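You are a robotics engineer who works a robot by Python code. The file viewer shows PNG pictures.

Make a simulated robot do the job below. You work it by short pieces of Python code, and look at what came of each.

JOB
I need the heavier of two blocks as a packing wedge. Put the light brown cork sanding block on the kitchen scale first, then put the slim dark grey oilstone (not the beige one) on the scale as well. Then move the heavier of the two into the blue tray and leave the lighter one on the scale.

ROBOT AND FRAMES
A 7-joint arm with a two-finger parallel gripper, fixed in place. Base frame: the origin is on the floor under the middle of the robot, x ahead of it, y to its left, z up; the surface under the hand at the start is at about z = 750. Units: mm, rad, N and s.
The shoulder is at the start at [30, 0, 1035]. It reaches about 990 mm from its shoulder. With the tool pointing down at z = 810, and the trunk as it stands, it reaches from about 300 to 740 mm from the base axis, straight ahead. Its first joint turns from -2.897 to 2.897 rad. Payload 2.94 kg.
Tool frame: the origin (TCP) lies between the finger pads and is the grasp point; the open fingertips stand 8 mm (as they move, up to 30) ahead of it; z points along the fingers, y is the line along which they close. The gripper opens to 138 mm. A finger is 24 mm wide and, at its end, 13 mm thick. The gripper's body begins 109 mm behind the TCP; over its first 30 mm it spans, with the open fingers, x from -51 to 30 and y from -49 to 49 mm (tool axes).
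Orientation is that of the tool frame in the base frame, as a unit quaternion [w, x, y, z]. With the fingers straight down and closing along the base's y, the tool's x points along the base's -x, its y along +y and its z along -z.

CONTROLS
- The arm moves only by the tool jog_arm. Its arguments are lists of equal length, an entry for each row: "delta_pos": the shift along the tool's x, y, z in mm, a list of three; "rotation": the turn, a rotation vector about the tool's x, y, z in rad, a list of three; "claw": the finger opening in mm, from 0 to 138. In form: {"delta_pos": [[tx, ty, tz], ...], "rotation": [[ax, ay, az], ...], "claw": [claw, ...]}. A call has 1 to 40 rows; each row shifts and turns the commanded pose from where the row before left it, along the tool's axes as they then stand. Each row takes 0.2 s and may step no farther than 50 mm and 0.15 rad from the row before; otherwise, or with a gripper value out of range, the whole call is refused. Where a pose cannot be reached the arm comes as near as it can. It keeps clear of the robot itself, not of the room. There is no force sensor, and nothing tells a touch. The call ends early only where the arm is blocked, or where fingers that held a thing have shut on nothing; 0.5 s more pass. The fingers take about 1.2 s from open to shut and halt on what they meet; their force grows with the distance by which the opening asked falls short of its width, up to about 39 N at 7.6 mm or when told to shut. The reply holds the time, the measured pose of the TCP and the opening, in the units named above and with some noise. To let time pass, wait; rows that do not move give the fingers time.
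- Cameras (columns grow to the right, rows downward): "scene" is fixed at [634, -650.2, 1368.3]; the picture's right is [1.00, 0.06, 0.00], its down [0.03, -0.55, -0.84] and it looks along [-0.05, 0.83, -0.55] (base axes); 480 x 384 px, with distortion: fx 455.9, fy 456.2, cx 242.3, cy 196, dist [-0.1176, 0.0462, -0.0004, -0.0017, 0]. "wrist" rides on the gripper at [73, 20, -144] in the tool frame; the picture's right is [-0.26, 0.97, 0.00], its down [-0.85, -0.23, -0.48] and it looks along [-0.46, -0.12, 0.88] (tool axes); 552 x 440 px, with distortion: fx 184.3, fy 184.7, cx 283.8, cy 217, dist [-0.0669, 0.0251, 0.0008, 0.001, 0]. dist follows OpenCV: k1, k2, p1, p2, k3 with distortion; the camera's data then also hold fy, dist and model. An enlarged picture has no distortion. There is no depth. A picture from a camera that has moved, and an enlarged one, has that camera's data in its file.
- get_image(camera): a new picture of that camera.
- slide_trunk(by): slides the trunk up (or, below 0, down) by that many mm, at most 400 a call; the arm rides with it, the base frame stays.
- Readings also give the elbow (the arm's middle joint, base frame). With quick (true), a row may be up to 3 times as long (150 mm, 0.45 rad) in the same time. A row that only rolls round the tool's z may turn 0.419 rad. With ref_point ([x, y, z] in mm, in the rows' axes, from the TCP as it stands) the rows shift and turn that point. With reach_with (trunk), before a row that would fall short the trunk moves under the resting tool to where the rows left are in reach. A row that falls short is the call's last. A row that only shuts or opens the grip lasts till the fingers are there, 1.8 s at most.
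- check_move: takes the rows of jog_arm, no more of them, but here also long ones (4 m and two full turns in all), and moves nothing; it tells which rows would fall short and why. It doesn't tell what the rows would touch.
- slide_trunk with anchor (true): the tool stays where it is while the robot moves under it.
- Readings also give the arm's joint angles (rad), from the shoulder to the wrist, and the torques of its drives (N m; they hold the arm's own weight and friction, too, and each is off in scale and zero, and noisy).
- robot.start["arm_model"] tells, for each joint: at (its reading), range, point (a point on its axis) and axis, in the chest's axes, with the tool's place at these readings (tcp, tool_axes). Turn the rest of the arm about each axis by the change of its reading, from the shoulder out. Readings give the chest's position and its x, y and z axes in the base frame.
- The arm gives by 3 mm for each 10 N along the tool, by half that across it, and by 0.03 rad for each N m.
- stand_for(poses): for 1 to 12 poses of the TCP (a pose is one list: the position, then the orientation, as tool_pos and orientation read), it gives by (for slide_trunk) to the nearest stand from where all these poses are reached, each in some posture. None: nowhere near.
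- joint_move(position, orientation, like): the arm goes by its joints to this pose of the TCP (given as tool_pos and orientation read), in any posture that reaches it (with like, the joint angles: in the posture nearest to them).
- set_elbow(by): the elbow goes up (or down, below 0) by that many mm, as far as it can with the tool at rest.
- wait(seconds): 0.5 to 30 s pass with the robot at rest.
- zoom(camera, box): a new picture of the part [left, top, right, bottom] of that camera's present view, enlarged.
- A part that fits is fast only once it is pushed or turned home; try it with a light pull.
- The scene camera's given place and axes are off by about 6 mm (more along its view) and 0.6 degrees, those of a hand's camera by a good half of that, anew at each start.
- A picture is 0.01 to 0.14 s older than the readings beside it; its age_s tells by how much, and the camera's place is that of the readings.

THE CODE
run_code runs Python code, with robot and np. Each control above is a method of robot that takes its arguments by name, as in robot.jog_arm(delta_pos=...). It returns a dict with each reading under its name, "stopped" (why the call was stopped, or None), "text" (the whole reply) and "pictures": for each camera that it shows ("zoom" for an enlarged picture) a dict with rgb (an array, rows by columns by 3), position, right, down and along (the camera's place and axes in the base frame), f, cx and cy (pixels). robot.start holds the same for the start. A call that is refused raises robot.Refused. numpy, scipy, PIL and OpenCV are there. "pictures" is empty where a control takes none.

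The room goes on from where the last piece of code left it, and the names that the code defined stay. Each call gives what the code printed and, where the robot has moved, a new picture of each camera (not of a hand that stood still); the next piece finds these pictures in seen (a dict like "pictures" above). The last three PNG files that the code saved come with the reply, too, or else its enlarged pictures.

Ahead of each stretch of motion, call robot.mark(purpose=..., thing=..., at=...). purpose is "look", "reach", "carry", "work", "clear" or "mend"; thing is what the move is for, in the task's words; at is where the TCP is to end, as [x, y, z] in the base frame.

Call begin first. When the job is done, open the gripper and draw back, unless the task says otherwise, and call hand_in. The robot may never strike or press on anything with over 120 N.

Request:
begin()

```text
The code runs in /workdir/runs/start0.
time_s: 0.0
tool_pos: [440.7, 260.3, 1027.4]
orientation: [0.001, 0.001, 1.0, 0.0]
gripper_width: 137.8
joint angles: [-0.426, 0.309, 0.176, 1.56, -0.056, 1.278, 0.609]
joint torques: [-0.19, -15.32, -0.02, -7.63, 0.26, -0.09, 0.02]
elbow: [156.3, 63.9, 1369.1]
trunk travel left (down, up): [-255.0, 198.0]
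chest position: [-1.1, -0.3, 1035.8]
chest axes: [[1.0, 0.0004, 0.0], [-0.0004, 1.0, 0.0], [0.0, 0.0, 1.0]]
at 0 s; pictures: scene, wrist
```

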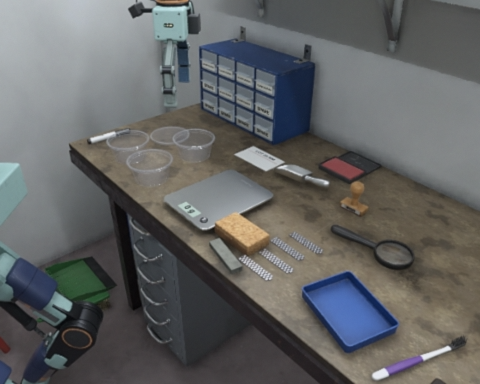

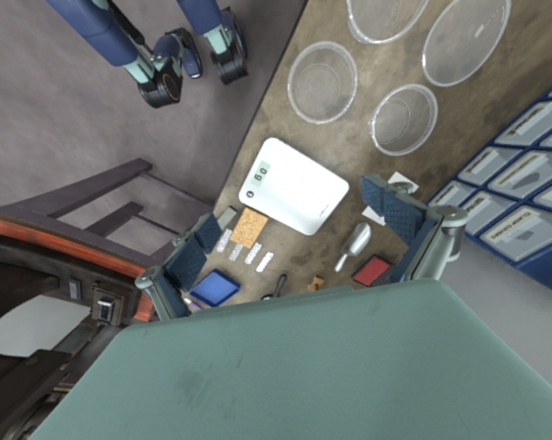

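```python
from PIL import Image
print(robot.start.keys())
print(robot.start['arm_model'])
for k,v in robot.start['pictures'].items():
    print(k,{a:b for a,b in v.items() if a!='rgb'})
z1=robot.zoom(camera='scene',box=[150,150,330,294])
z2=robot.zoom(camera='scene',box=[200,200,290,280])
z3=robot.zoom(camera='wrist',box=[190,120,370,290])
for i,z in enumerate([z1,z2,z3]):
    p=z['pictures']['zoom']; print({a:b for a,b in p.items() if a!='rgb'},p['rgb'].shape)
    Image.fromarray(p['rgb']).save(f'z{i}.png')
```

```text
dict_keys(['stopped', 'text', 'time_s', 'tool_pos', 'orientation', 'gripper_width', 'joint angles', 'joint torques', 'elbow', 'trunk travel left (down, up)', 'chest position', 'chest axes', 'pictures', 'arm_model'])
{'at': [-0.42603, 0.30823, 0.1761, 1.56015, -0.0555, 1.2781, 0.60982], 'range': [[-2.86234, 2.86234], [-1.46608, 2.05949], [-2.56563, 2.56563], [0.03491, 2.56563], [-2.86234, 2.86234], [-2.00713, 2.00713], [-3.00197, 3.00197]], 'point': [[30.0, 0.0, -140.0], [30.0, 0.0, 0.0], [59.8, 13.5, 102.9], [156.2, 63.9, 332.8], [253.2, 129.4, 333.2], [440.0, 260.0, 264.5], [440.0, 260.0, 194.5]], 'axis': [[0.0, 0.0, -1.0], [-0.4133, 0.9106, 0.0], [0.2762, 0.1254, 0.9529], [-0.559, 0.8275, 0.0532], [0.7847, 0.5486, -0.2886], [-0.573, 0.8195, 0.0], [0.0, 0.0, -1.0]], 'slides': [False, False, False, False, False, False, False], 'tcp': [440.0, 260.0, -7.5], 'tool_axes': [[-1.0, -0.0004, 0.0], [-0.0004, 1.0, 0.0], [0.0, 0.0, -1.0]]}
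scene {'position': array([ 634. , -650.2, 1368.3]), 'right': array([0.9985, 0.0551, 0.    ]), 'down': array([ 0.0303, -0.5492, -0.8352]), 'along': array([-0.046 ,  0.8339, -0.55  ]), 'f': 455.9, 'cx': 242.3, 'cy': 196.0, 'fy': 456.2, 'dist': array([-0.1176,  0.0462, -0.0004, -0.0017,  0.    ]), 'model': 'radial', 'age_s': 0.121}
wrist {'position': array([ 367.6,  280.3, 1172. ]), 'right': array([ 0.2604,  0.9655, -0.    ]), 'down': array([ 0.8491, -0.229 ,  0.4761]), 'along': array([ 0.4597, -0.124 , -0.8794]), 'f': 184.3, 'cx': 283.8, 'cy': 217.0, 'fy': 184.7, 'dist': array([-0.0669,  0.0251,  0.0008,  0.001 ,  0.    ]), 'model': 'radial', 'age_s': 0.111}
{'position': array([ 634. , -650.2, 1368.3]), 'right': array([0.9985, 0.0551, 0.    ]), 'down': array([ 0.0303, -0.5492, -0.8352]), 'along': array([-0.046 ,  0.8339, -0.55  ]), 'f': 1203.8, 'cx': 245.8, 'cy': 122.2, 'age_s': 0.121} (384, 480, 3)
{'position': array([ 634. , -650.2, 1368.3]), 'right': array([0.9985, 0.0551, 0.    ]), 'down': array([ 0.0303, -0.5492, -0.8352]), 'along': array([-0.046 ,  0.8339, -0.55  ]), 'f': 2177.0, 'cx': 226.5, 'cy': -19.4, 'age_s': 0.121} (384, 480, 3)
{'position': array([ 367.6,  280.3, 1172. ]), 'right': array([ 0.2604,  0.9655, -0.    ]), 'down': array([ 0.8491, -0.229 ,  0.4761]), 'along': array([ 0.4597, -0.124 , -0.8794]), 'f': 467.2, 'cx': 286.6, 'cy': 253.7, 'age_s': 0.111} (443, 552, 3)
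at 0 s; pictures: z0.png, z1.png, z2.png
```

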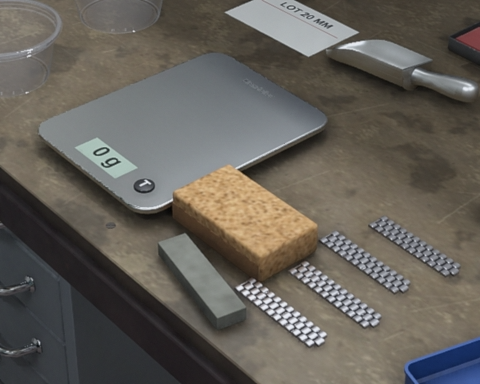

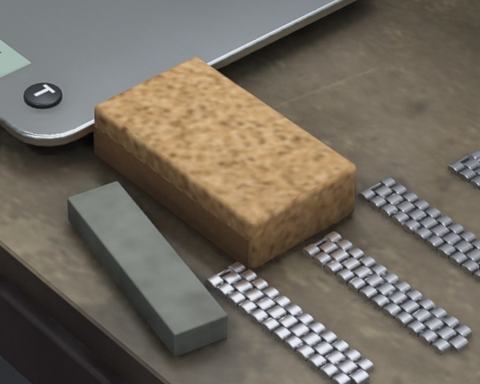

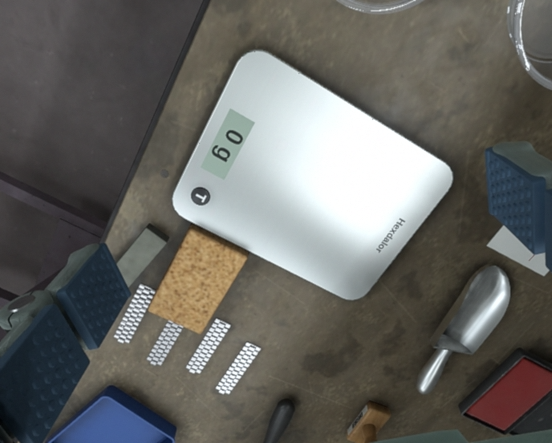

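```python
import cv2
Z={}
def zm(cam,box,name,scale=2):
    p=robot.zoom(camera=cam,box=box)['pictures']['zoom']; Z[name]=p
    im=cv2.resize(p['rgb'],None,fx=scale,fy=scale,interpolation=cv2.INTER_CUBIC)
    Image.fromarray(im).save(name+'.png'); return p
Z['z0']=z1['pictures']['zoom'];Z['z1']=z2['pictures']['zoom'];Z['z2']=z3['pictures']['zoom']
zm('scene',[280,224,480,384],'a')
zm('scene',[0,0,480,384],'b')
zm('wrist',[130,190,330,350],'c')
```

```text
at 0 s; pictures: a.png, b.png, c.png
```

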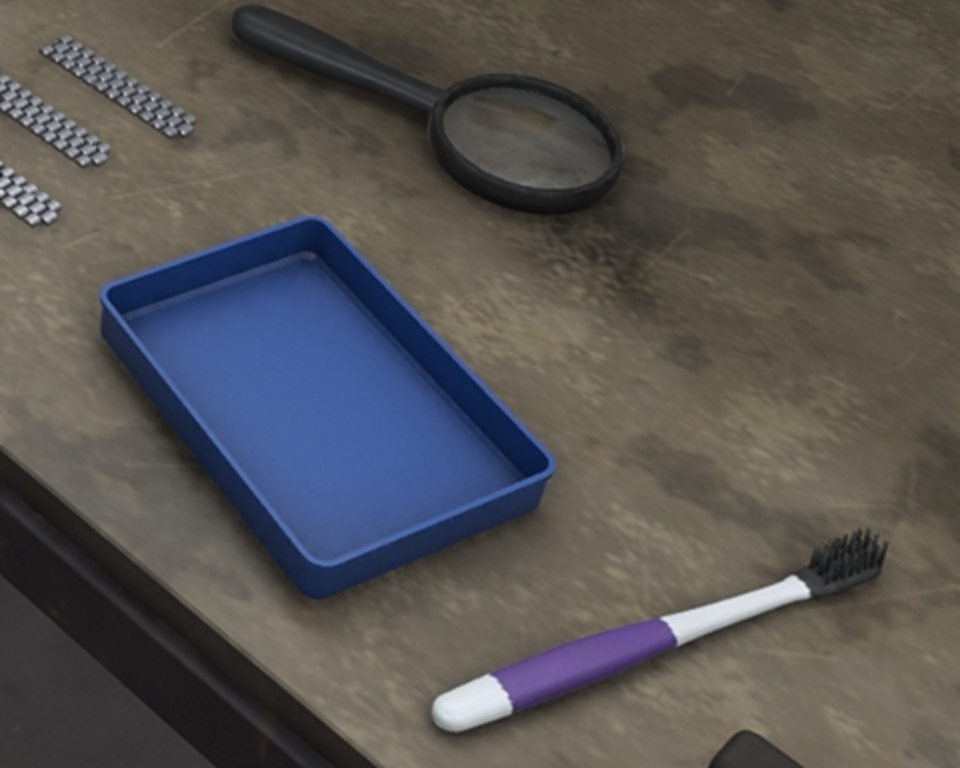

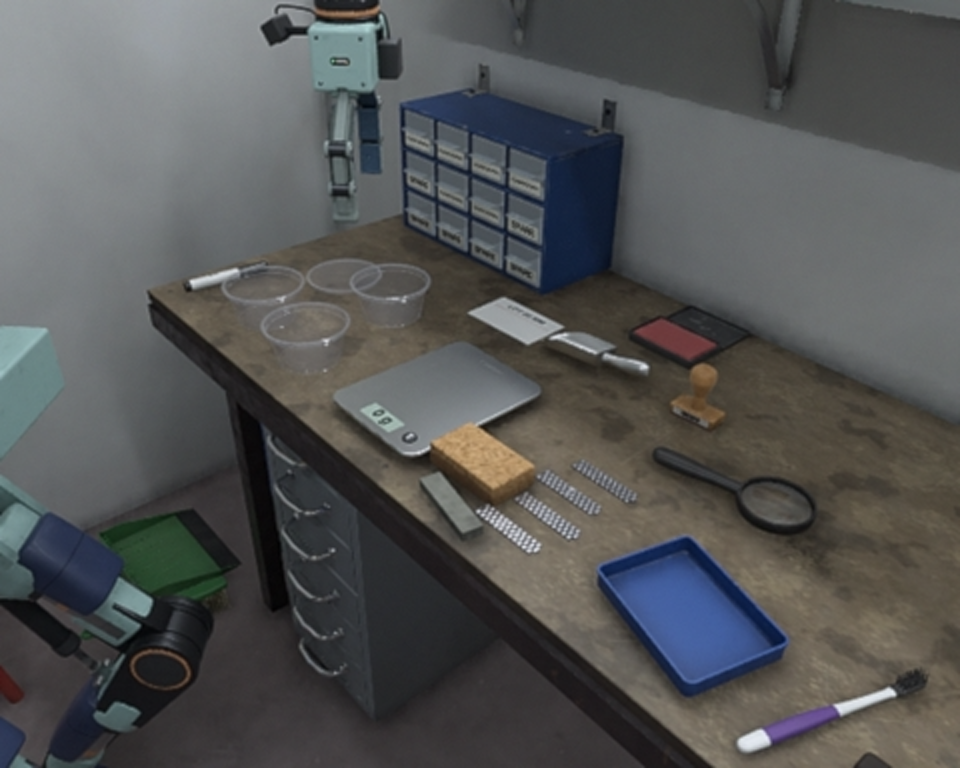

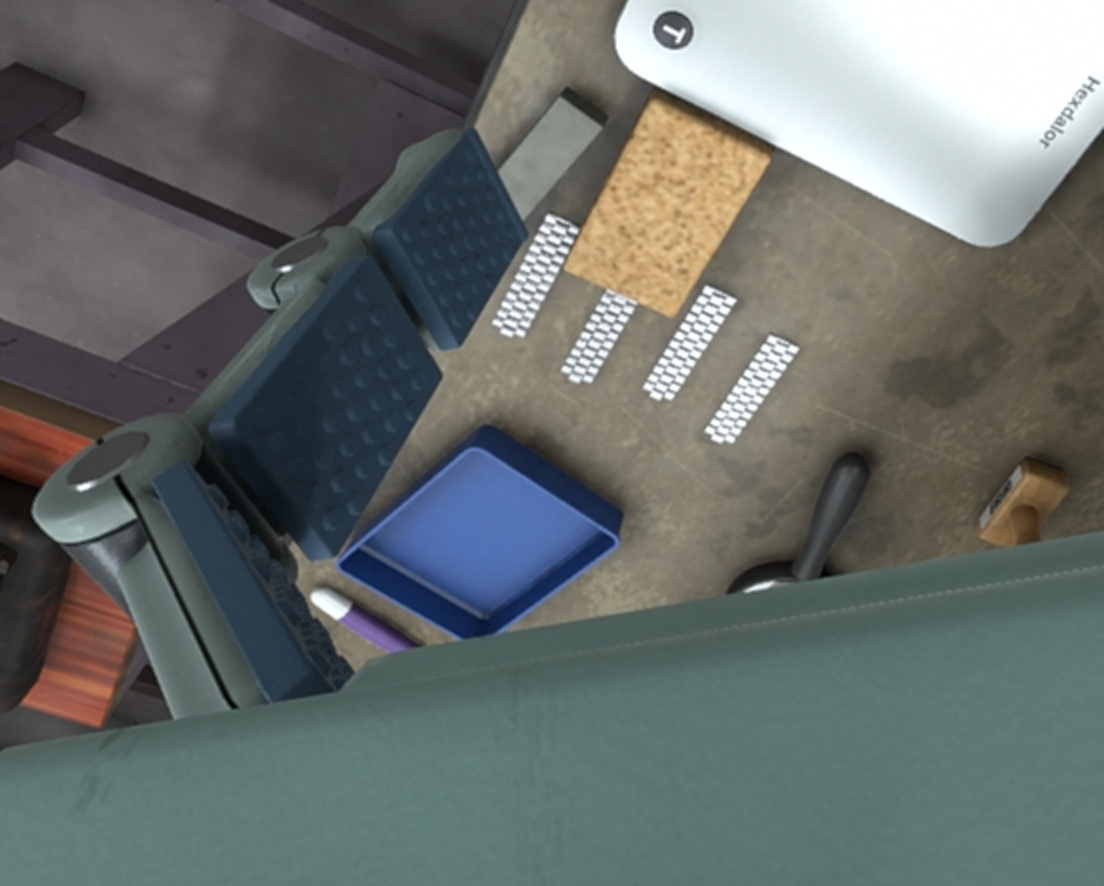

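```python
def ray(p,uv):
    u,v=uv
    if 'dist' in p and p.get('dist') is not None:
        K=np.array([[p['f'],0,p['cx']],[0,p.get('fy',p['f']),p['cy']],[0,0,1]])
        x,y=cv2.undistortPoints(np.array([[[u,v]]],float),K,np.array(p['dist']))[0,0]
    else: x,y=(u-p['cx'])/p['f'],(v-p['cy'])/p['f']
    d=p['right']*x+p['down']*y+p['along']
    return np.array(p['position'],float),d/np.linalg.norm(d)
def onz(p,uv,z):
    o,d=ray(p,uv); return o+d*(z-o[2])/d[2]
def tri(*obs):
    A=np.zeros((3,3));b=np.zeros(3);rs=[ray(p,uv) for p,uv in obs]
    for o,d in rs:
        M=np.eye(3)-np.outer(d,d);A+=M;b+=M@o
    X=np.linalg.solve(A,b)
    return X.round(1),[round(float(np.linalg.norm(np.cross(X-o,d))),1) for o,d in rs]
def proj(p,X):
    r=np.array(X,float)-p['position']; x,y,z=r@p['right'],r@p['down'],r@p['along']
    if p.get('dist') is not None:
        K=np.array([[p['f'],0,p['cx']],[0,p.get('fy',p['f']),p['cy']],[0,0,1]])
        return cv2.projectPoints(np.array([[x,y,z]]),np.zeros(3),np.zeros(3),K,np.array(p['dist']))[0][0,0]
    return np.array([p['f']*x/z+p['cx'],p['f']*y/z+p['cy']])
np.set_printoptions(suppress=True,precision=3)
zm('scene',[200,205,280,280],'s1')
zm('wrist',[205,185,297,259],'w1')
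zm('scene',[420,336,480,384],'s2')
print(onz(seen['scene'] if 'seen' in globals() and 'scene' in seen else robot.start['pictures']['scene'],(466,381),760))
```

```text
[ 957.243 -227.464  760.   ]
at 0 s; pictures: s1.png, w1.png, s2.png
```

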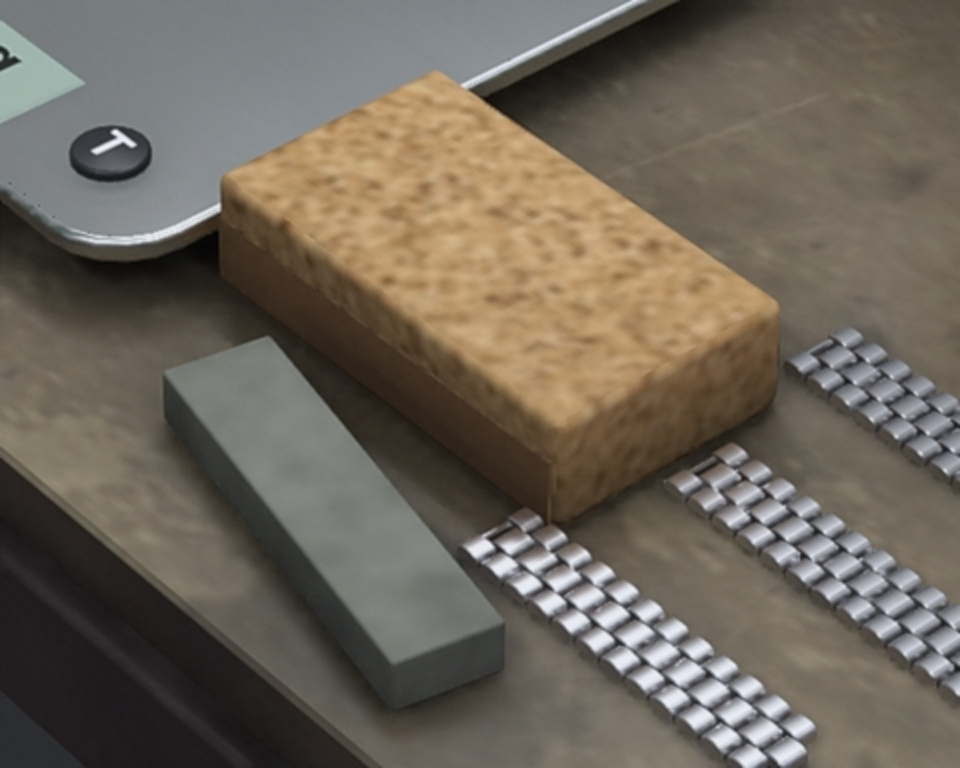

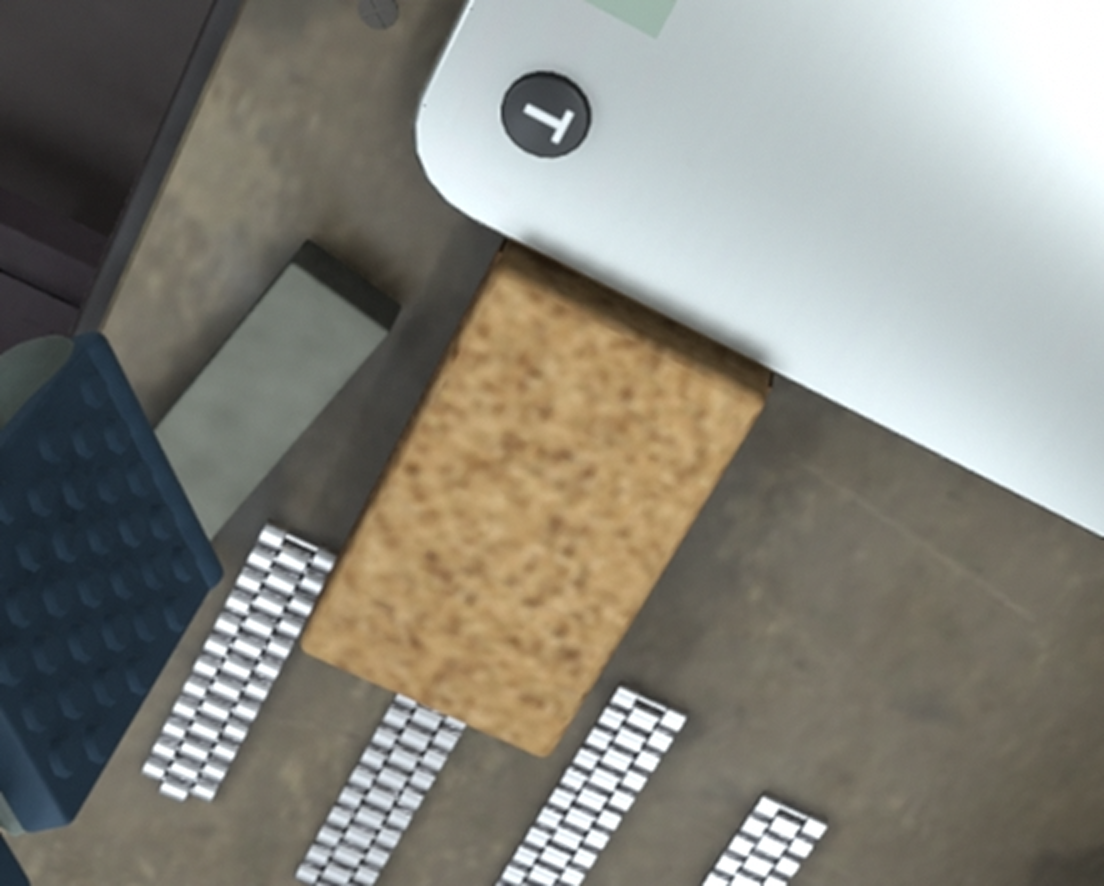

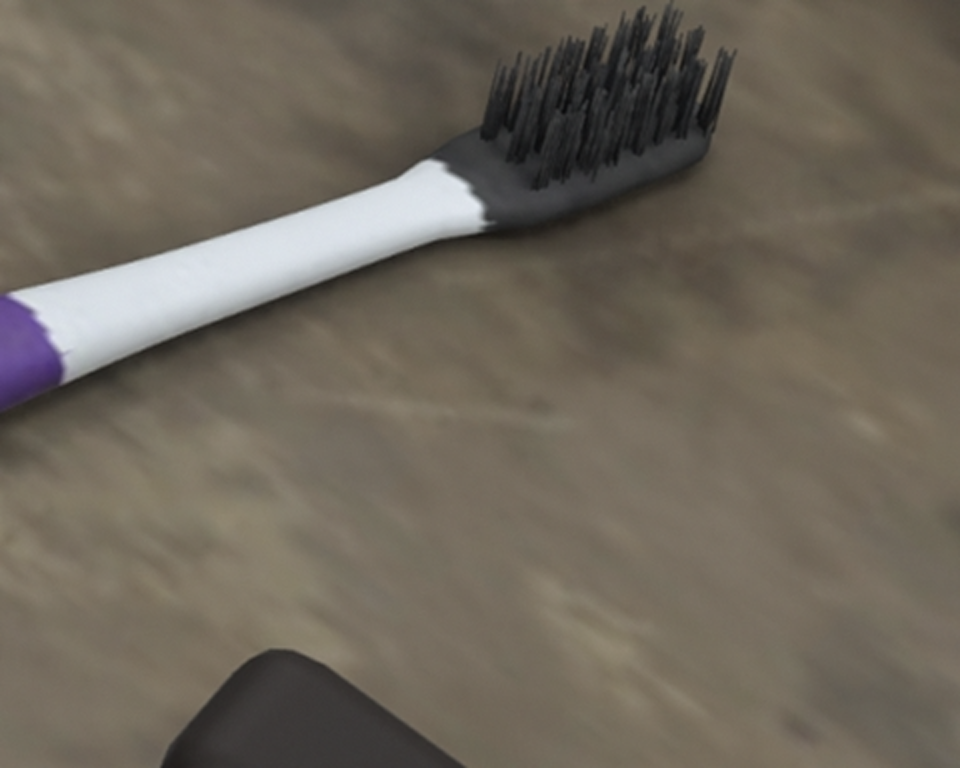

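```python
h=lambda u,v:((u-0.5)/2,(v-0.5)/2)
S,W=Z['s1'],Z['w1']
pairs={'T':((111,148),(547,116)),'corkA':((222,176),(499,268)),'corkB':((437,69),(768,402)),'corkC':((780,303),(545,759)),'corkD':((560,432),(301,650)),
'stA':((163,372),(292,263)),'stB':((270,336),(388,331)),'band3':((848,329),(686,717)),'band3b':((787,362),(620,686)),'band1':((460,548),(267,524))}
for k,(a,b) in pairs.items(): print(k,tri((S,h(*a)),(W,h(*b))))
# tray
A,C=Z['a'],Z['c']
for k,(a,b) in {'t1':((101,292),(484,443)),'t2':((318,214),(622,540)),'t4':((318,568),(336,568))}.items(): print(k,tri((A,h(*a)),(C,h(*b))))
for uv in [(163,372),(270,336),(504,622),(392,665)]: print('stone',onz(S,h(*uv),763))
for uv in [(164,418),(504,668),(394,710)]: print('stoneb',onz(S,h(*uv),750))
for uv in [(220,275),(560,525),(778,400)]: print('corkb',onz(S,h(*uv),750))
zm('scene',[158,160,278,236],'s3')
zm('wrist',[228,130,362,240],'w3')
```

```text
T (array([502.1, 162.3, 766.1]), [1.4, 1.4])
corkA (array([528.4, 143.7, 773.2]), [1.6, 1.6])
corkB (array([572.1, 186.7, 772.5]), [1.2, 1.2])
corkC (array([648.7, 108.7, 771.6]), [0.9, 0.9])
corkD (array([605.5,  66.1, 770.9]), [0.4, 0.4])
stA (array([521.4,  96.6, 757.7]), [0.8, 0.8])
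stB (array([542.1, 109.9, 757.3]), [1.1, 1.1])
band3 (array([664.1, 134.7, 744.8]), [0.7, 0.7])
band3b (array([651.1, 122.4, 745.1]), [0.8, 0.8])
band1 (array([585.7,  59.1, 745.6]), [0.5, 0.5])
t1 (array([711.9, -32.3, 759.6]), [0.3, 0.3])
t2 (array([806.2,  16.1, 762.3]), [0.4, 0.4])
t4 (array([ 782.1, -165.8,  761.4]), [1.4, 1.4])
stone [523.084  90.551 763.   ]
stone [543.913 103.53  763.   ]
stone [597.274  18.721 763.   ]
stone [576.701   5.529 763.   ]
stoneb [522.658  91.482 750.   ]
stoneb [597.208  19.963 750.   ]
stoneb [576.797   7.091 750.   ]
corkb [529.156 140.064 750.   ]
corkb [606.162  62.46  750.   ]
corkb [649.762 104.353 750.   ]
at 0 s; pictures: s3.png, w3.png
```

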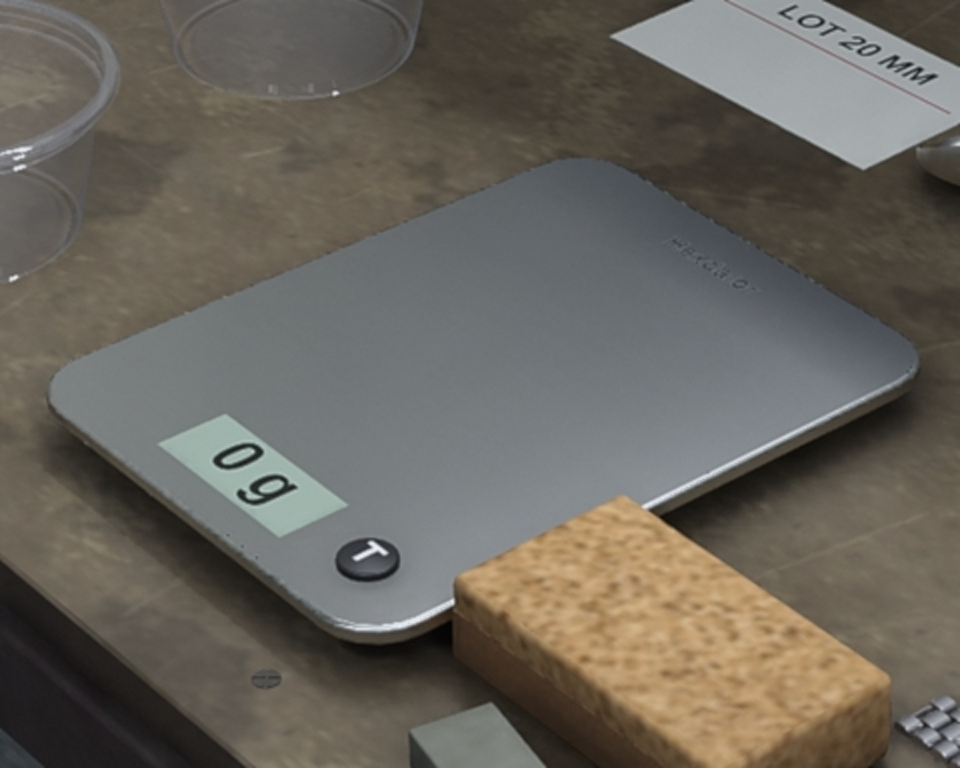

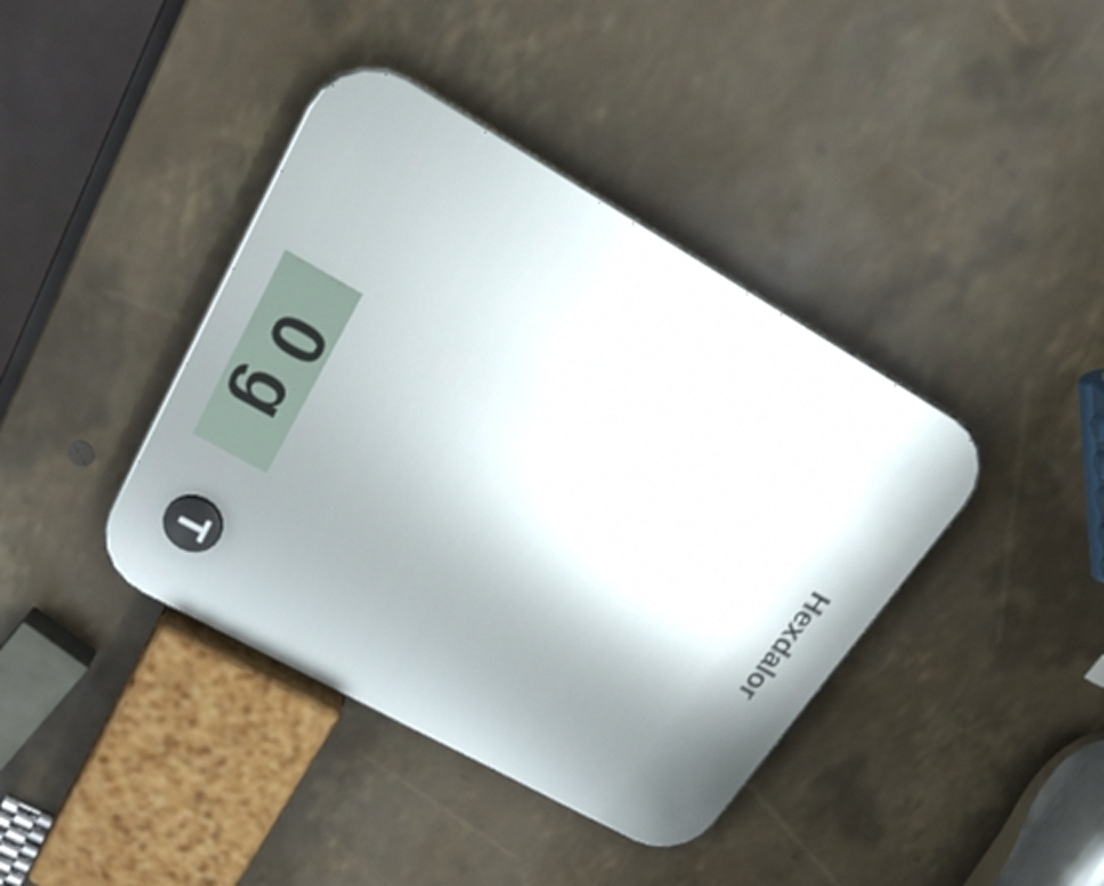

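```python
from scipy.spatial.transform import Rotation as Rot, Slerp
S3,W3=Z['s3'],Z['w3']
pairs3={'d1':((158,443),(286,250)),'d2':((227,414),(363,293)),'d3':((349,504),(268,472)),'d4':((280,537),(193,433)),'screw':((266,679),(81,453))}
for k,(a,b) in pairs3.items(): print(k,tri((S3,h(*a)),(W3,h(*b))))
for uv in [(310,105),(112,515),(140,592),(630,838),(710,827),(970,500),(960,420),(410,78)]: print(onz(W3,h(*uv),766))
def Rq(q): return Rot.from_quat([q[1],q[2],q[3],q[0]])
def qR(R): q=R.as_quat(); return [float(q[3]),float(q[0]),float(q[1]),float(q[2])]
R0=Rot.from_matrix(np.diag([-1.,1,-1]))
def ori(yaw,lean=0):
    # yaw: heading of the tool's -x (deg); lean: fingers lean toward that heading
    return Rot.from_euler('z',yaw,degrees=True)*Rot.from_euler('y',-lean,degrees=True)*R0
print(ori(-45,20).as_matrix())
for yaw,lean in [(-62,0),(-62,20),(-62,30),(-45,15),(-45,20),(-35,15),(-35,20)]:
    r=robot.stand_for(poses=[[794,-75,785]+qR(ori(yaw,lean))]); print(yaw,lean,r['text'][:200])
```

```text
d1 (array([433.8, 213.9, 766.3]), [1.5, 1.5])
d2 (array([450.9, 230.8, 765.5]), [2.0, 2.0])
d3 (array([493. , 188.5, 764.6]), [1.6, 1.6])
d4 (array([475.9, 171.4, 764.8]), [1.4, 1.4])
screw (array([477.3, 131.1, 746.1]), [0.8, 0.8])
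[399.177 231.043 766.   ]
[491.646 139.468 766.   ]
[517.208 138.458 766.   ]
[644.062 264.045 766.   ]
[646.699 290.652 766.   ]
[553.169 385.647 766.   ]
[527.92  385.297 766.   ]
[399.722 257.896 766.   ]
[[-0.664  0.707  0.242]
 [ 0.664  0.707 -0.242]
 [-0.342  0.    -0.94 ]]
-62 0 by: None
-62 20 by: None
-62 30 by: None
-45 15 by: None
-45 20 by: None
-35 15 by: None
-35 20 by: None
at 0 s; pictures: scene, wrist
```

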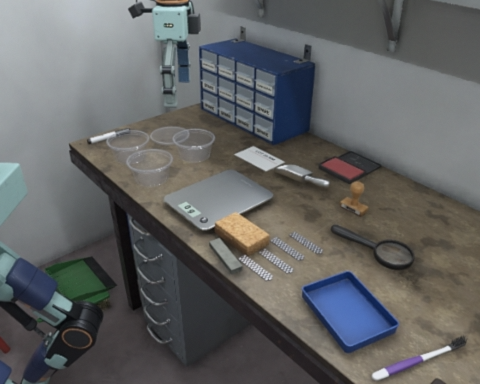

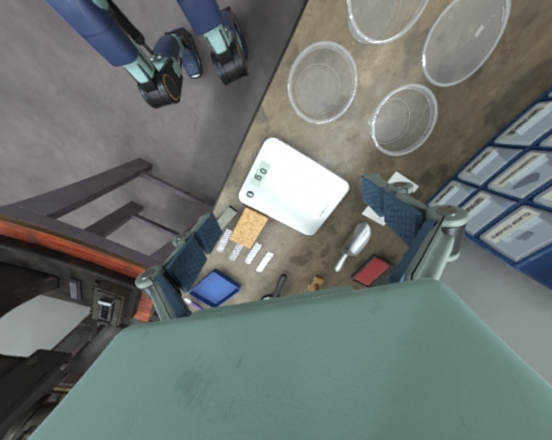

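```python
def pose_now():
    r=robot.get_image(camera='wrist'); return np.array(r['tool_pos'],float),Rq(r['orientation']),r['gripper_width']
r=robot.get_image(camera='wrist'); print(r.keys())
def longrows(p,R,wps):
    dp=[];dr=[];cl=[]
    for P,Q,c in wps:
        P=np.array(P,float)
        dp.append(R.inv().apply(P-p).tolist());dr.append((R.inv()*Q).as_rotvec().tolist());cl.append(c);p,R=P,Q
    return dict(delta_pos=dp,rotation=dr,claw=cl)
p0=np.array(robot.start['tool_pos']);Rs=Rq(robot.start['orientation'])
for pos,yaw,lean in [([700,-75,785],-45,0),([780,-80,785],-62,0),([780,-80,785],-62,30),([780,-80,785],-45,20),([794,-75,785],-45,20),([794,-75,785],-35,20),([794,-75,785],-45,30),([780,-65,785],-45,20),([794,-75,785],0,30)]:
    r=robot.check_move(**longrows(p0,Rs,[([589,125,880],ori(-45),80),(pos,ori(yaw,lean),80)]))
    print(pos,yaw,lean,r['text'][:400], robot.stand_for(poses=[pos+qR(ori(yaw,lean))])['text'])
```

```text
dict_keys(['stopped', 'text', 'taken', 'pictures'])
[700, -75, 785] -45 0 every row is in reach by: 0.0
[780, -80, 785] -62 0 would fall short: row 2 (row 2: the arm is stretched; short by 57.0 mm and 0.052 rad; no clear posture reaches the last pose from here; it does with the tool turned by [0.244, -0.454, 0.0] rad about the base axes; with reach_with the robot looks for a place from which the rows are in reach) by: None
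[780, -80, 785] -62 30 every row is in reach by: None
[780, -80, 785] -45 20 every row is in reach by: None
[794, -75, 785] -45 20 every row is in reach by: None
[794, -75, 785] -35 20 every row is in reach by: None
[794, -75, 785] -45 30 every row is in reach by: 0.0
[780, -65, 785] -45 20 every row is in reach by: None
[794, -75, 785] 0 30 every row is in reach by: 0.0
at 0 s; pictures: scene, wrist
```

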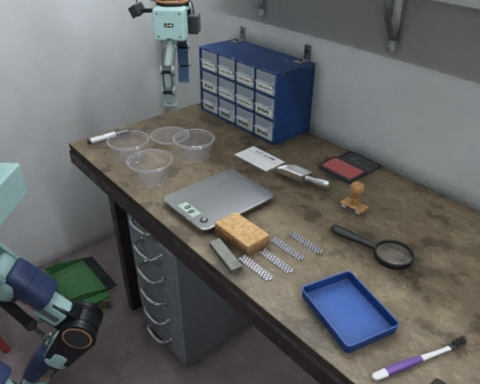

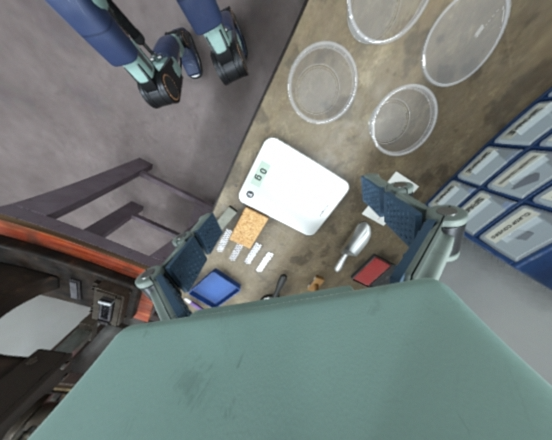

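```python
cmd={'p':p0.copy(),'R':Rs,'c':137.8}
def plan(wps,step=38,rstep=0.12,blend=30,start=None):
    st=start or cmd
    P=[st['p']]+[np.array(w[0],float) for w in wps];Q=[st['R']]+[w[1] for w in wps];C=[st['c']]+[w[2] for w in wps]
    L=[max(np.linalg.norm(P[i+1]-P[i]),(Q[i].inv()*Q[i+1]).magnitude()/rstep*step,1e-3) for i in range(len(wps))]
    s=np.r_[0,np.cumsum(L)];sl=Slerp(s,Rot.concatenate(Q));P=np.array(P)
    lin=lambda t:np.array([np.interp(t,s,P[:,k]) for k in range(3)])
    def pos(t):
        for i in range(1,len(s)-1):
            b=min(blend,L[i-1]/2,L[i]/2)
            if abs(t-s[i])<b:
                u=(t-s[i]+b)/(2*b);return (1-u)**2*lin(s[i]-b)+2*u*(1-u)*P[i]+u*u*lin(s[i]+b)
        return lin(t)
    n=2
    while True:
        v=np.minimum(1,np.minimum((np.arange(n)+1)/3,(n-np.arange(n))/3.5))
        if v.sum()*step>=s[-1]:break
        n+=1
    ts=np.minimum(np.cumsum(v)/v.sum()*s[-1],s[-1])
    return [(pos(t),sl(t),float(np.interp(t,s,C))) for t in ts]
def run(pts,**kw):
    rows=longrows(cmd['p'],cmd['R'],pts)
    r=robot.jog_arm(**rows,**kw)
    cmd.update(p=np.array(pts[-1][0],float),R=pts[-1][1],c=pts[-1][2])
    print('stopped',r['stopped'],'t',r['time_s'],'pos',r['tool_pos'],'cmd',cmd['p'],'rot err',(Rq(r['orientation'])*cmd['R'].inv()).as_rotvec(),'w',r['gripper_width'])
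    print('q',r['joint angles'],'tau',r['joint torques'],'chest',r['chest position'])
    return r
def go(wps,**kw): return run(plan(wps,**kw))
def grip(c,n=1): return run([(cmd['p'],cmd['R'],c)]*n)
robot.mark(purpose='reach',thing='light brown cork sanding block',at=[592,121,788])
r=go([([592,121,900],ori(-45.3),76),([592,121,850],ori(-45.3),76)])
zm('scene',[190,150,310,270],'s4')
zm('wrist',[170,110,400,300],'w4')
```

```text
stopped None t 2.7 pos [590.9, 121.1, 850.2] cmd [592. 121. 850.] rot err [-0.001 -0.002  0.   ] w 76.7
q [-0.244, 0.714, -0.049, 1.431, 0.038, 0.997, 0.977] tau [0.47, -19.8, -0.76, -6.57, 0.21, -0.17, -0.03] chest [-1.2, -0.3, 1035.8]
at 3 s; pictures: scene, wrist, s4.png, w4.png
```

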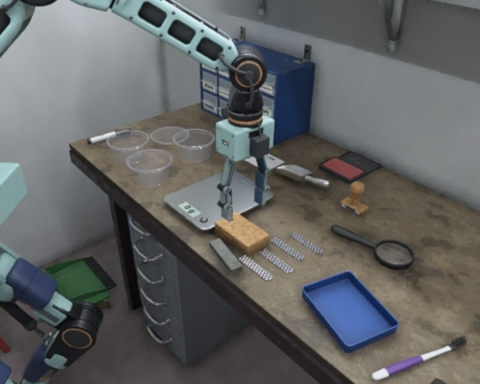

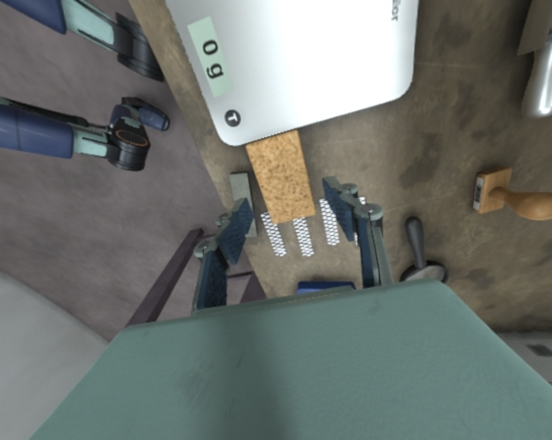

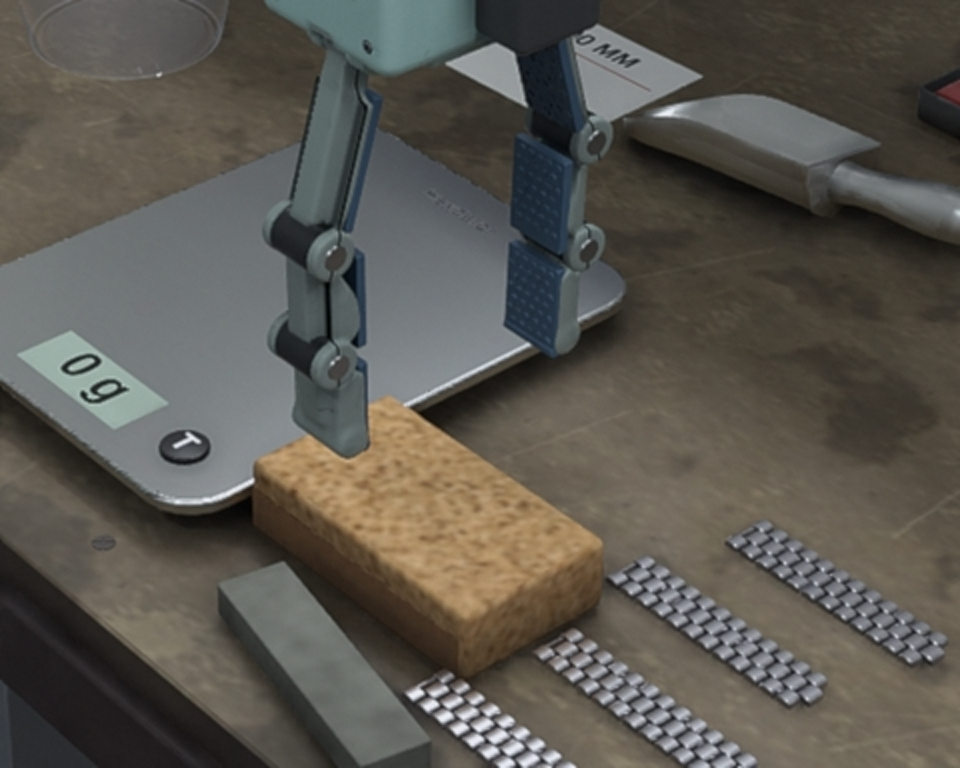

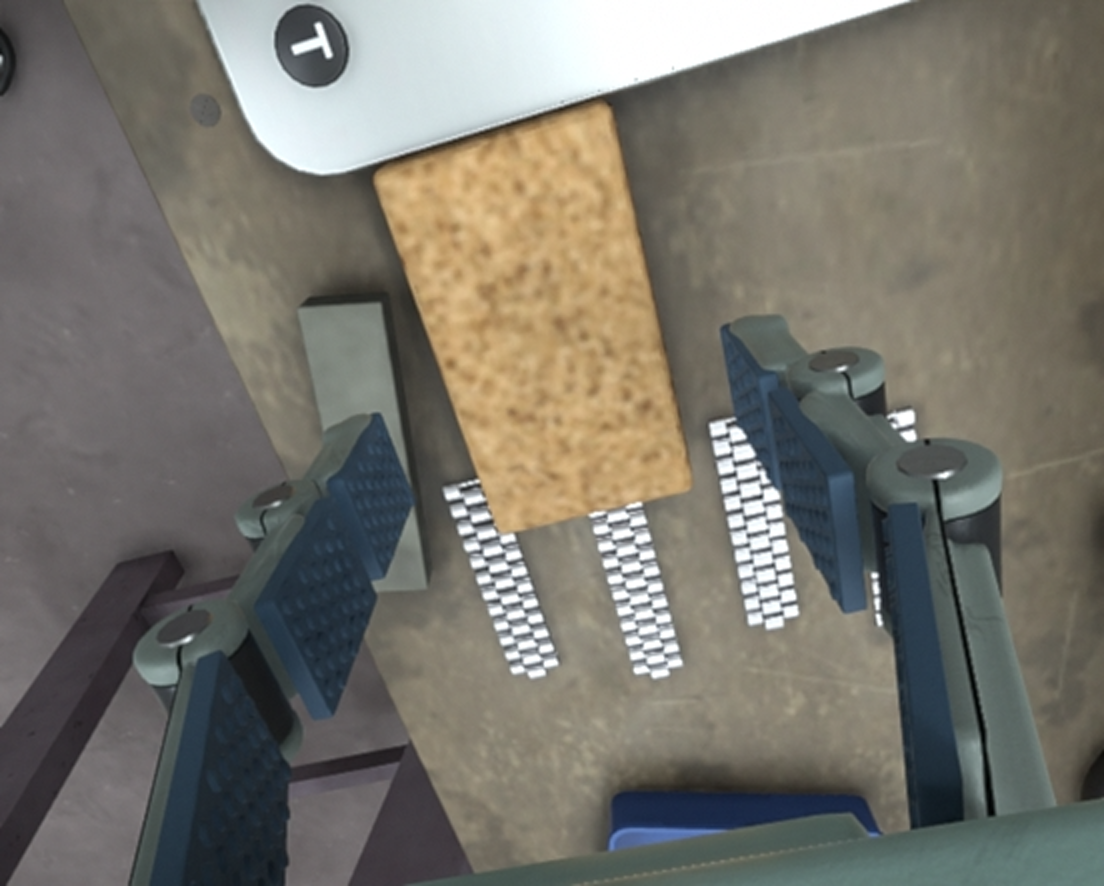

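```python
from scipy.optimize import least_squares
OBS=[]
def add(name,pic,uv): OBS.append((name,pic,np.array(h(*uv))))
for k,(a,b) in pairs.items(): add(k,'s1',a);add(k,'w1',b)
for k,(a,b) in pairs3.items(): add(k,'s3',a);add(k,'w3',b)
for k,uv in {'T':(311,45),'screw':(206,110),'corkA':(373,173),'corkB':(609,98),'corkC':(692,489),'corkD':(499,535),'stA':(299,308),'stB':(383,302),'band3b':(709,423),'band1':(443,488),'stC':(427,588)}.items(): add(k,'w4',uv)
add('stC','s1',(504,622))
TIP=[] # pic, tool pos, R, (x,y), key, uv
tp,tR=np.array(r['tool_pos']),Rq(r['orientation'])
for pic,xy,uv in [('w4',(1,38.3),(724,327)),('w4',(1,-38.3),(380,414)),('w4',(-1,-38.3),(415,497)),('s4',(1,38.3),(505,323)),('s4',(-1,38.3),(553,356)),('s4',(-1,-38.3),(369,447))]:
    TIP.append((pic,tp,tR,xy,0,np.array(h(*uv))))
def corr(p,e):
    M=np.c_[p['right'],p['down'],p['along']];M2=M@Rot.from_rotvec(e[3:]).as_matrix()
    q=dict(p);q['position']=p['position']+M@e[:3];q['right'],q['down'],q['along']=M2.T;return q
isS=lambda p:abs(p['position'][1]+650)<2
def BA():
    global ES,EW,PT
    names=sorted({o[0] for o in OBS});X0=[tri(*[(Z[o[1]],o[2]) for o in OBS if o[0]==n])[0] for n in names]
    nk=max(t[4] for t in TIP)+1
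    def res(x):
        es,ew=x[:6],x[6:12];hw=x[12];tz=x[13:13+nk];X=x[13+nk:].reshape(-1,3);out=[]
        cp={k:corr(Z[k],es if isS(Z[k]) else ew) for k in {o[1] for o in OBS}|{t[0] for t in TIP}}
        def e(p,P,uv,sig):
            return (proj(p,P)-uv)/p['f']*np.linalg.norm(P-p['position'])/sig
        for n,pic,uv in OBS: out+=list(e(cp[pic],X[names.index(n)],uv,1.0 if 'cork' in n else 0.6))
        for pic,tp,tR,xy,k,uv in TIP: out+=list(e(cp[pic],tp+tR.apply([xy[0]*hw,xy[1],tz[k]]),uv,0.8))
        out+=list(es/[4,4,7,.007,.007,.007])+list(ew/[2.5,2.5,3.5,.004,.004,.004])+[(hw-11.5)/1]
        return np.array(out)
    s=least_squares(res,np.r_[np.zeros(12),11.5,[22]*nk,np.ravel(X0)],x_scale='jac')
    sd=np.sqrt(np.diag(np.linalg.inv(s.jac.T@s.jac)))
    ES,EW=s.x[:6],s.x[6:12];PT=dict(zip(names,s.x[13+nk:].reshape(-1,3)))
    print('cost',s.cost,len(s.fun),'ES',ES,'EW',EW,'hw,tz',s.x[12:13+nk],sd[12:13+nk])
    for i,n in enumerate(names): print(n,PT[n].round(1),sd[13+nk+3*i:16+nk+3*i].round(1))
BA()
cz=lambda k:corr(Z[k],ES if isS(Z[k]) else EW)
```

```text
cost 14.760538227797145 109 ES [ 0.026 -0.213  4.053 -0.003 -0.004 -0.013] EW [ 0.016  0.766  0.277 -0.002 -0.012 -0.001] hw,tz [11.455 28.144] [0.363 3.104]
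T [501.  156.3 766.4] [0.6 0.6 3.3]
band1 [584.4  53.  748.4] [0.5 0.6 3.3]
band3 [661.5 129.1 748.1] [0.7 0.8 3.4]
band3b [648.7 116.6 748.4] [0.6 0.6 3.4]
corkA [527.  138.1 774. ] [0.7 0.7 3.4]
corkB [570.  181.5 773.8] [0.7 0.8 3.5]
corkC [646.5 103.3 774.6] [0.8 0.8 3.4]
corkD [603.8  60.3 773.7] [0.7 0.8 3.3]
d1 [432.7 208.2 764.9] [0.7 0.8 3.4]
d2 [449.7 225.1 764.4] [0.7 0.8 3.4]
d3 [491.8 182.7 764.6] [0.7 0.7 3.3]
d4 [474.9 165.5 764.6] [0.7 0.7 3.3]
screw [476.7 124.9 746.2] [0.6 0.6 3.3]
stA [520.6  90.6 758.7] [0.5 0.6 3.2]
stB [541.1 104.1 758.6] [0.5 0.6 3.3]
stC [595.2  20.3 759.1] [0.6 0.7 3.2]
at 3 s; pictures: none, as the robot has not moved
```

```python
robot.mark(purpose='reach',thing='light brown cork sanding block',at=[589,120,790])
r=go([([589,119.7,815],ori(-45.5),72),([589,119.7,790],ori(-45.5),72)],step=25)
r=grip(54)
zm('scene',[200,190,290,275],'s5')
zm('wrist',[170,110,400,300],'w5')
```

```text
stopped None t 4.2 pos [588.1, 117.2, 790.8] cmd [589.  119.7 790. ] rot err [0.    0.    0.004] w 71.8
q [-0.241, 0.798, -0.047, 1.477, 0.045, 0.871, 0.969] tau [0.43, -21.18, -0.77, -5.96, 0.2, -0.09, 0.0] chest [-1.2, -0.3, 1035.9]
stopped None t 5.2 pos [588.1, 117.1, 791.0] cmd [589.  119.7 790. ] rot err [0.    0.    0.004] w 61.8
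q [-0.241, 0.796, -0.047, 1.477, 0.045, 0.871, 0.969] tau [-0.2, -21.14, -0.71, -6.49, 0.28, -0.1, 0.03] chest [-1.1, -0.3, 1035.8]
at 5 s; pictures: scene, wrist, s5.png, w5.png
```

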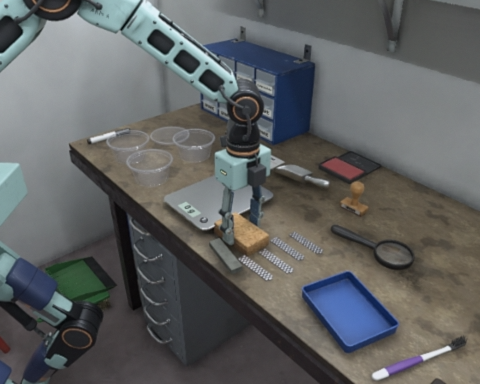

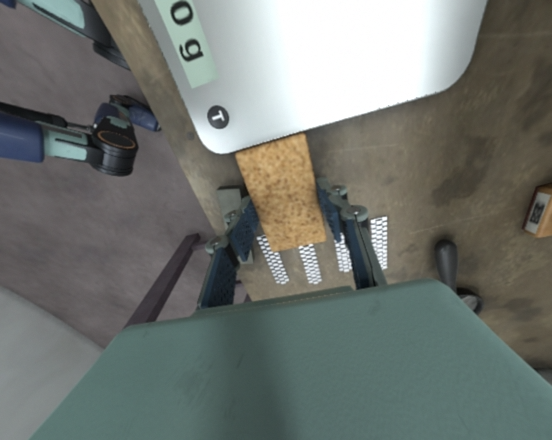

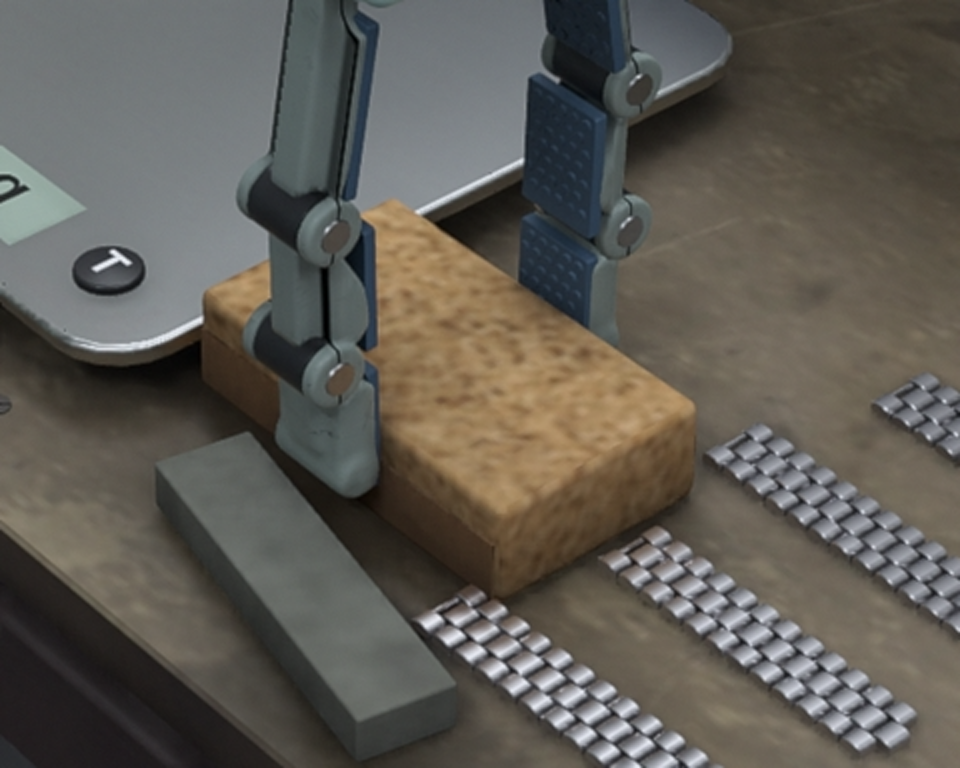

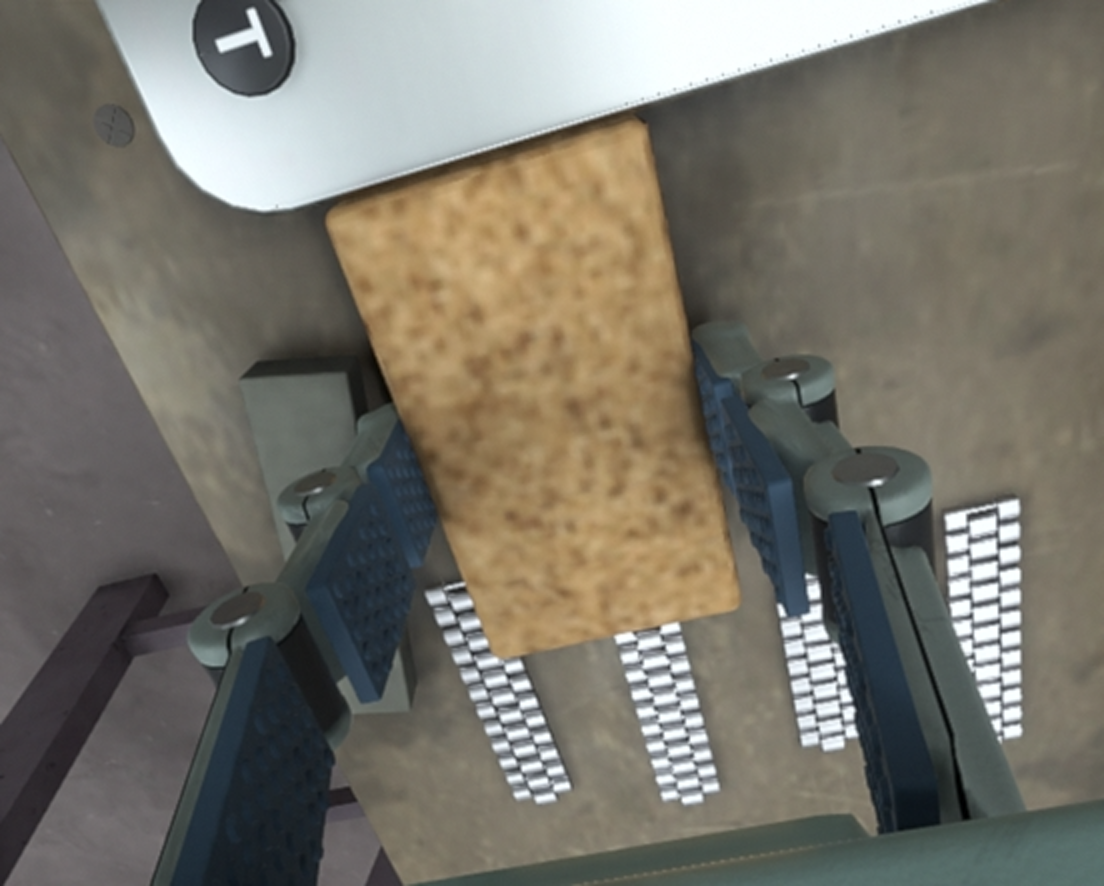

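```python
for k,uv in {'T':(244,41),'screw':(115,126),'stA':(240,378),'stB':(348,371),'band1':(425,592),'stC':(410,711)}.items(): add(k,'w5',uv)
BA()
U=np.array([1,1,0])/2**.5;T=np.array([1,-1,0])/2**.5
for uv in [(310,105),(112,515),(140,592),(630,838),(710,827),(970,500),(960,420),(410,78)]:
    P=onz(cz('w3'),h(*uv),PT['d3'][2]);print(P,P@U,P@T)
for k in ['T','d2','d3']: print(k,PT[k]@U,PT[k]@T)
for uv,k in [((164,418),'stA'),((504,668),'stC')]:
    o,d=ray(cz('s1'),h(*uv)); print(k,o+d*(PT[k][1]-o[1])/d[1])
```

```text
cost 19.173856275676023 121 ES [ 0.378 -0.53   4.295 -0.003 -0.005 -0.013] EW [ 0.145  0.968  0.699 -0.001 -0.012 -0.002] hw,tz [11.425 28.322] [0.362 3.047]
T [500.9 156.3 766.1] [0.5 0.5 3.2]
band1 [584.1  52.8 748.5] [0.5 0.6 3.1]
band3 [661.4 129.2 747.8] [0.7 0.8 3.3]
band3b [648.6 116.7 748.1] [0.6 0.6 3.3]
corkA [527.  138.  773.8] [0.7 0.7 3.3]
corkB [569.9 181.4 773.6] [0.7 0.8 3.4]
corkC [646.4 103.4 774.3] [0.8 0.8 3.3]
corkD [603.8  60.3 773.5] [0.7 0.8 3.2]
d1 [432.6 208.  764.7] [0.7 0.7 3.3]
d2 [449.5 224.9 764.2] [0.7 0.7 3.3]
d3 [491.7 182.6 764.4] [0.6 0.7 3.3]
d4 [474.7 165.4 764.4] [0.6 0.7 3.2]
screw [476.6 124.9 746. ] [0.6 0.5 3.2]
stA [520.5  90.7 758.5] [0.5 0.5 3.1]
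stB [541.1 104.2 758.3] [0.5 0.5 3.2]
stC [595.3  20.3 759. ] [0.5 0.7 3.1]
[399.397 225.811 764.39 ] 442.0885148432985 122.74352826933048
[492.247 133.153 764.39 ] 442.2246589539877 253.9173331200716
[517.967 132.06  764.39 ] 459.63845714102615 272.87692068183287
[644.957 258.138 764.39 ] 638.5843529331856 273.5218974220204
[647.48  284.798 764.39 ] 659.2206015346732 256.4550166978437
[553.72  380.077 764.39 ] 660.2937815921998 122.7842880030516
[528.503 379.833 764.39 ] 642.2901126939518 105.12552511586867
[400.016 252.812 764.39 ] 461.6188646058519 104.0890380615635
T 464.73150222829537 243.6772100009137
d2 476.9099940894793 158.797225250464
d3 476.8251685696824 218.54198603174524
stA [520.175  90.693 746.362]
stC [595.306  20.273 747.048]
at 5 s; pictures: none, as the robot has not moved
```

```python
robot.mark(purpose='carry',thing='light brown cork sanding block',at=[560,288.5,808.5])
r=go([([590,118,860],ori(-45.5),54),([560,288.5,860],ori(-45),54),([560,288.5,808.5],ori(-45),54)],step=30,blend=28)
zm('scene',[165,140,295,244],'s6')
zm('wrist',[120,60,420,300],'w6')
```

```text
stopped None t 8.3 pos [558.8, 289.7, 808.3] cmd [560.  288.5 808.5] rot err [0.    0.    0.003] w 61.8
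q [-0.527, 0.85, -0.04, 1.311, 0.035, 0.984, 1.264] tau [0.39, -21.74, -0.73, -7.11, 0.2, -0.04, -0.02] chest [-1.1, -0.3, 1035.8]
at 8 s; pictures: scene, wrist, s6.png, w6.png
```

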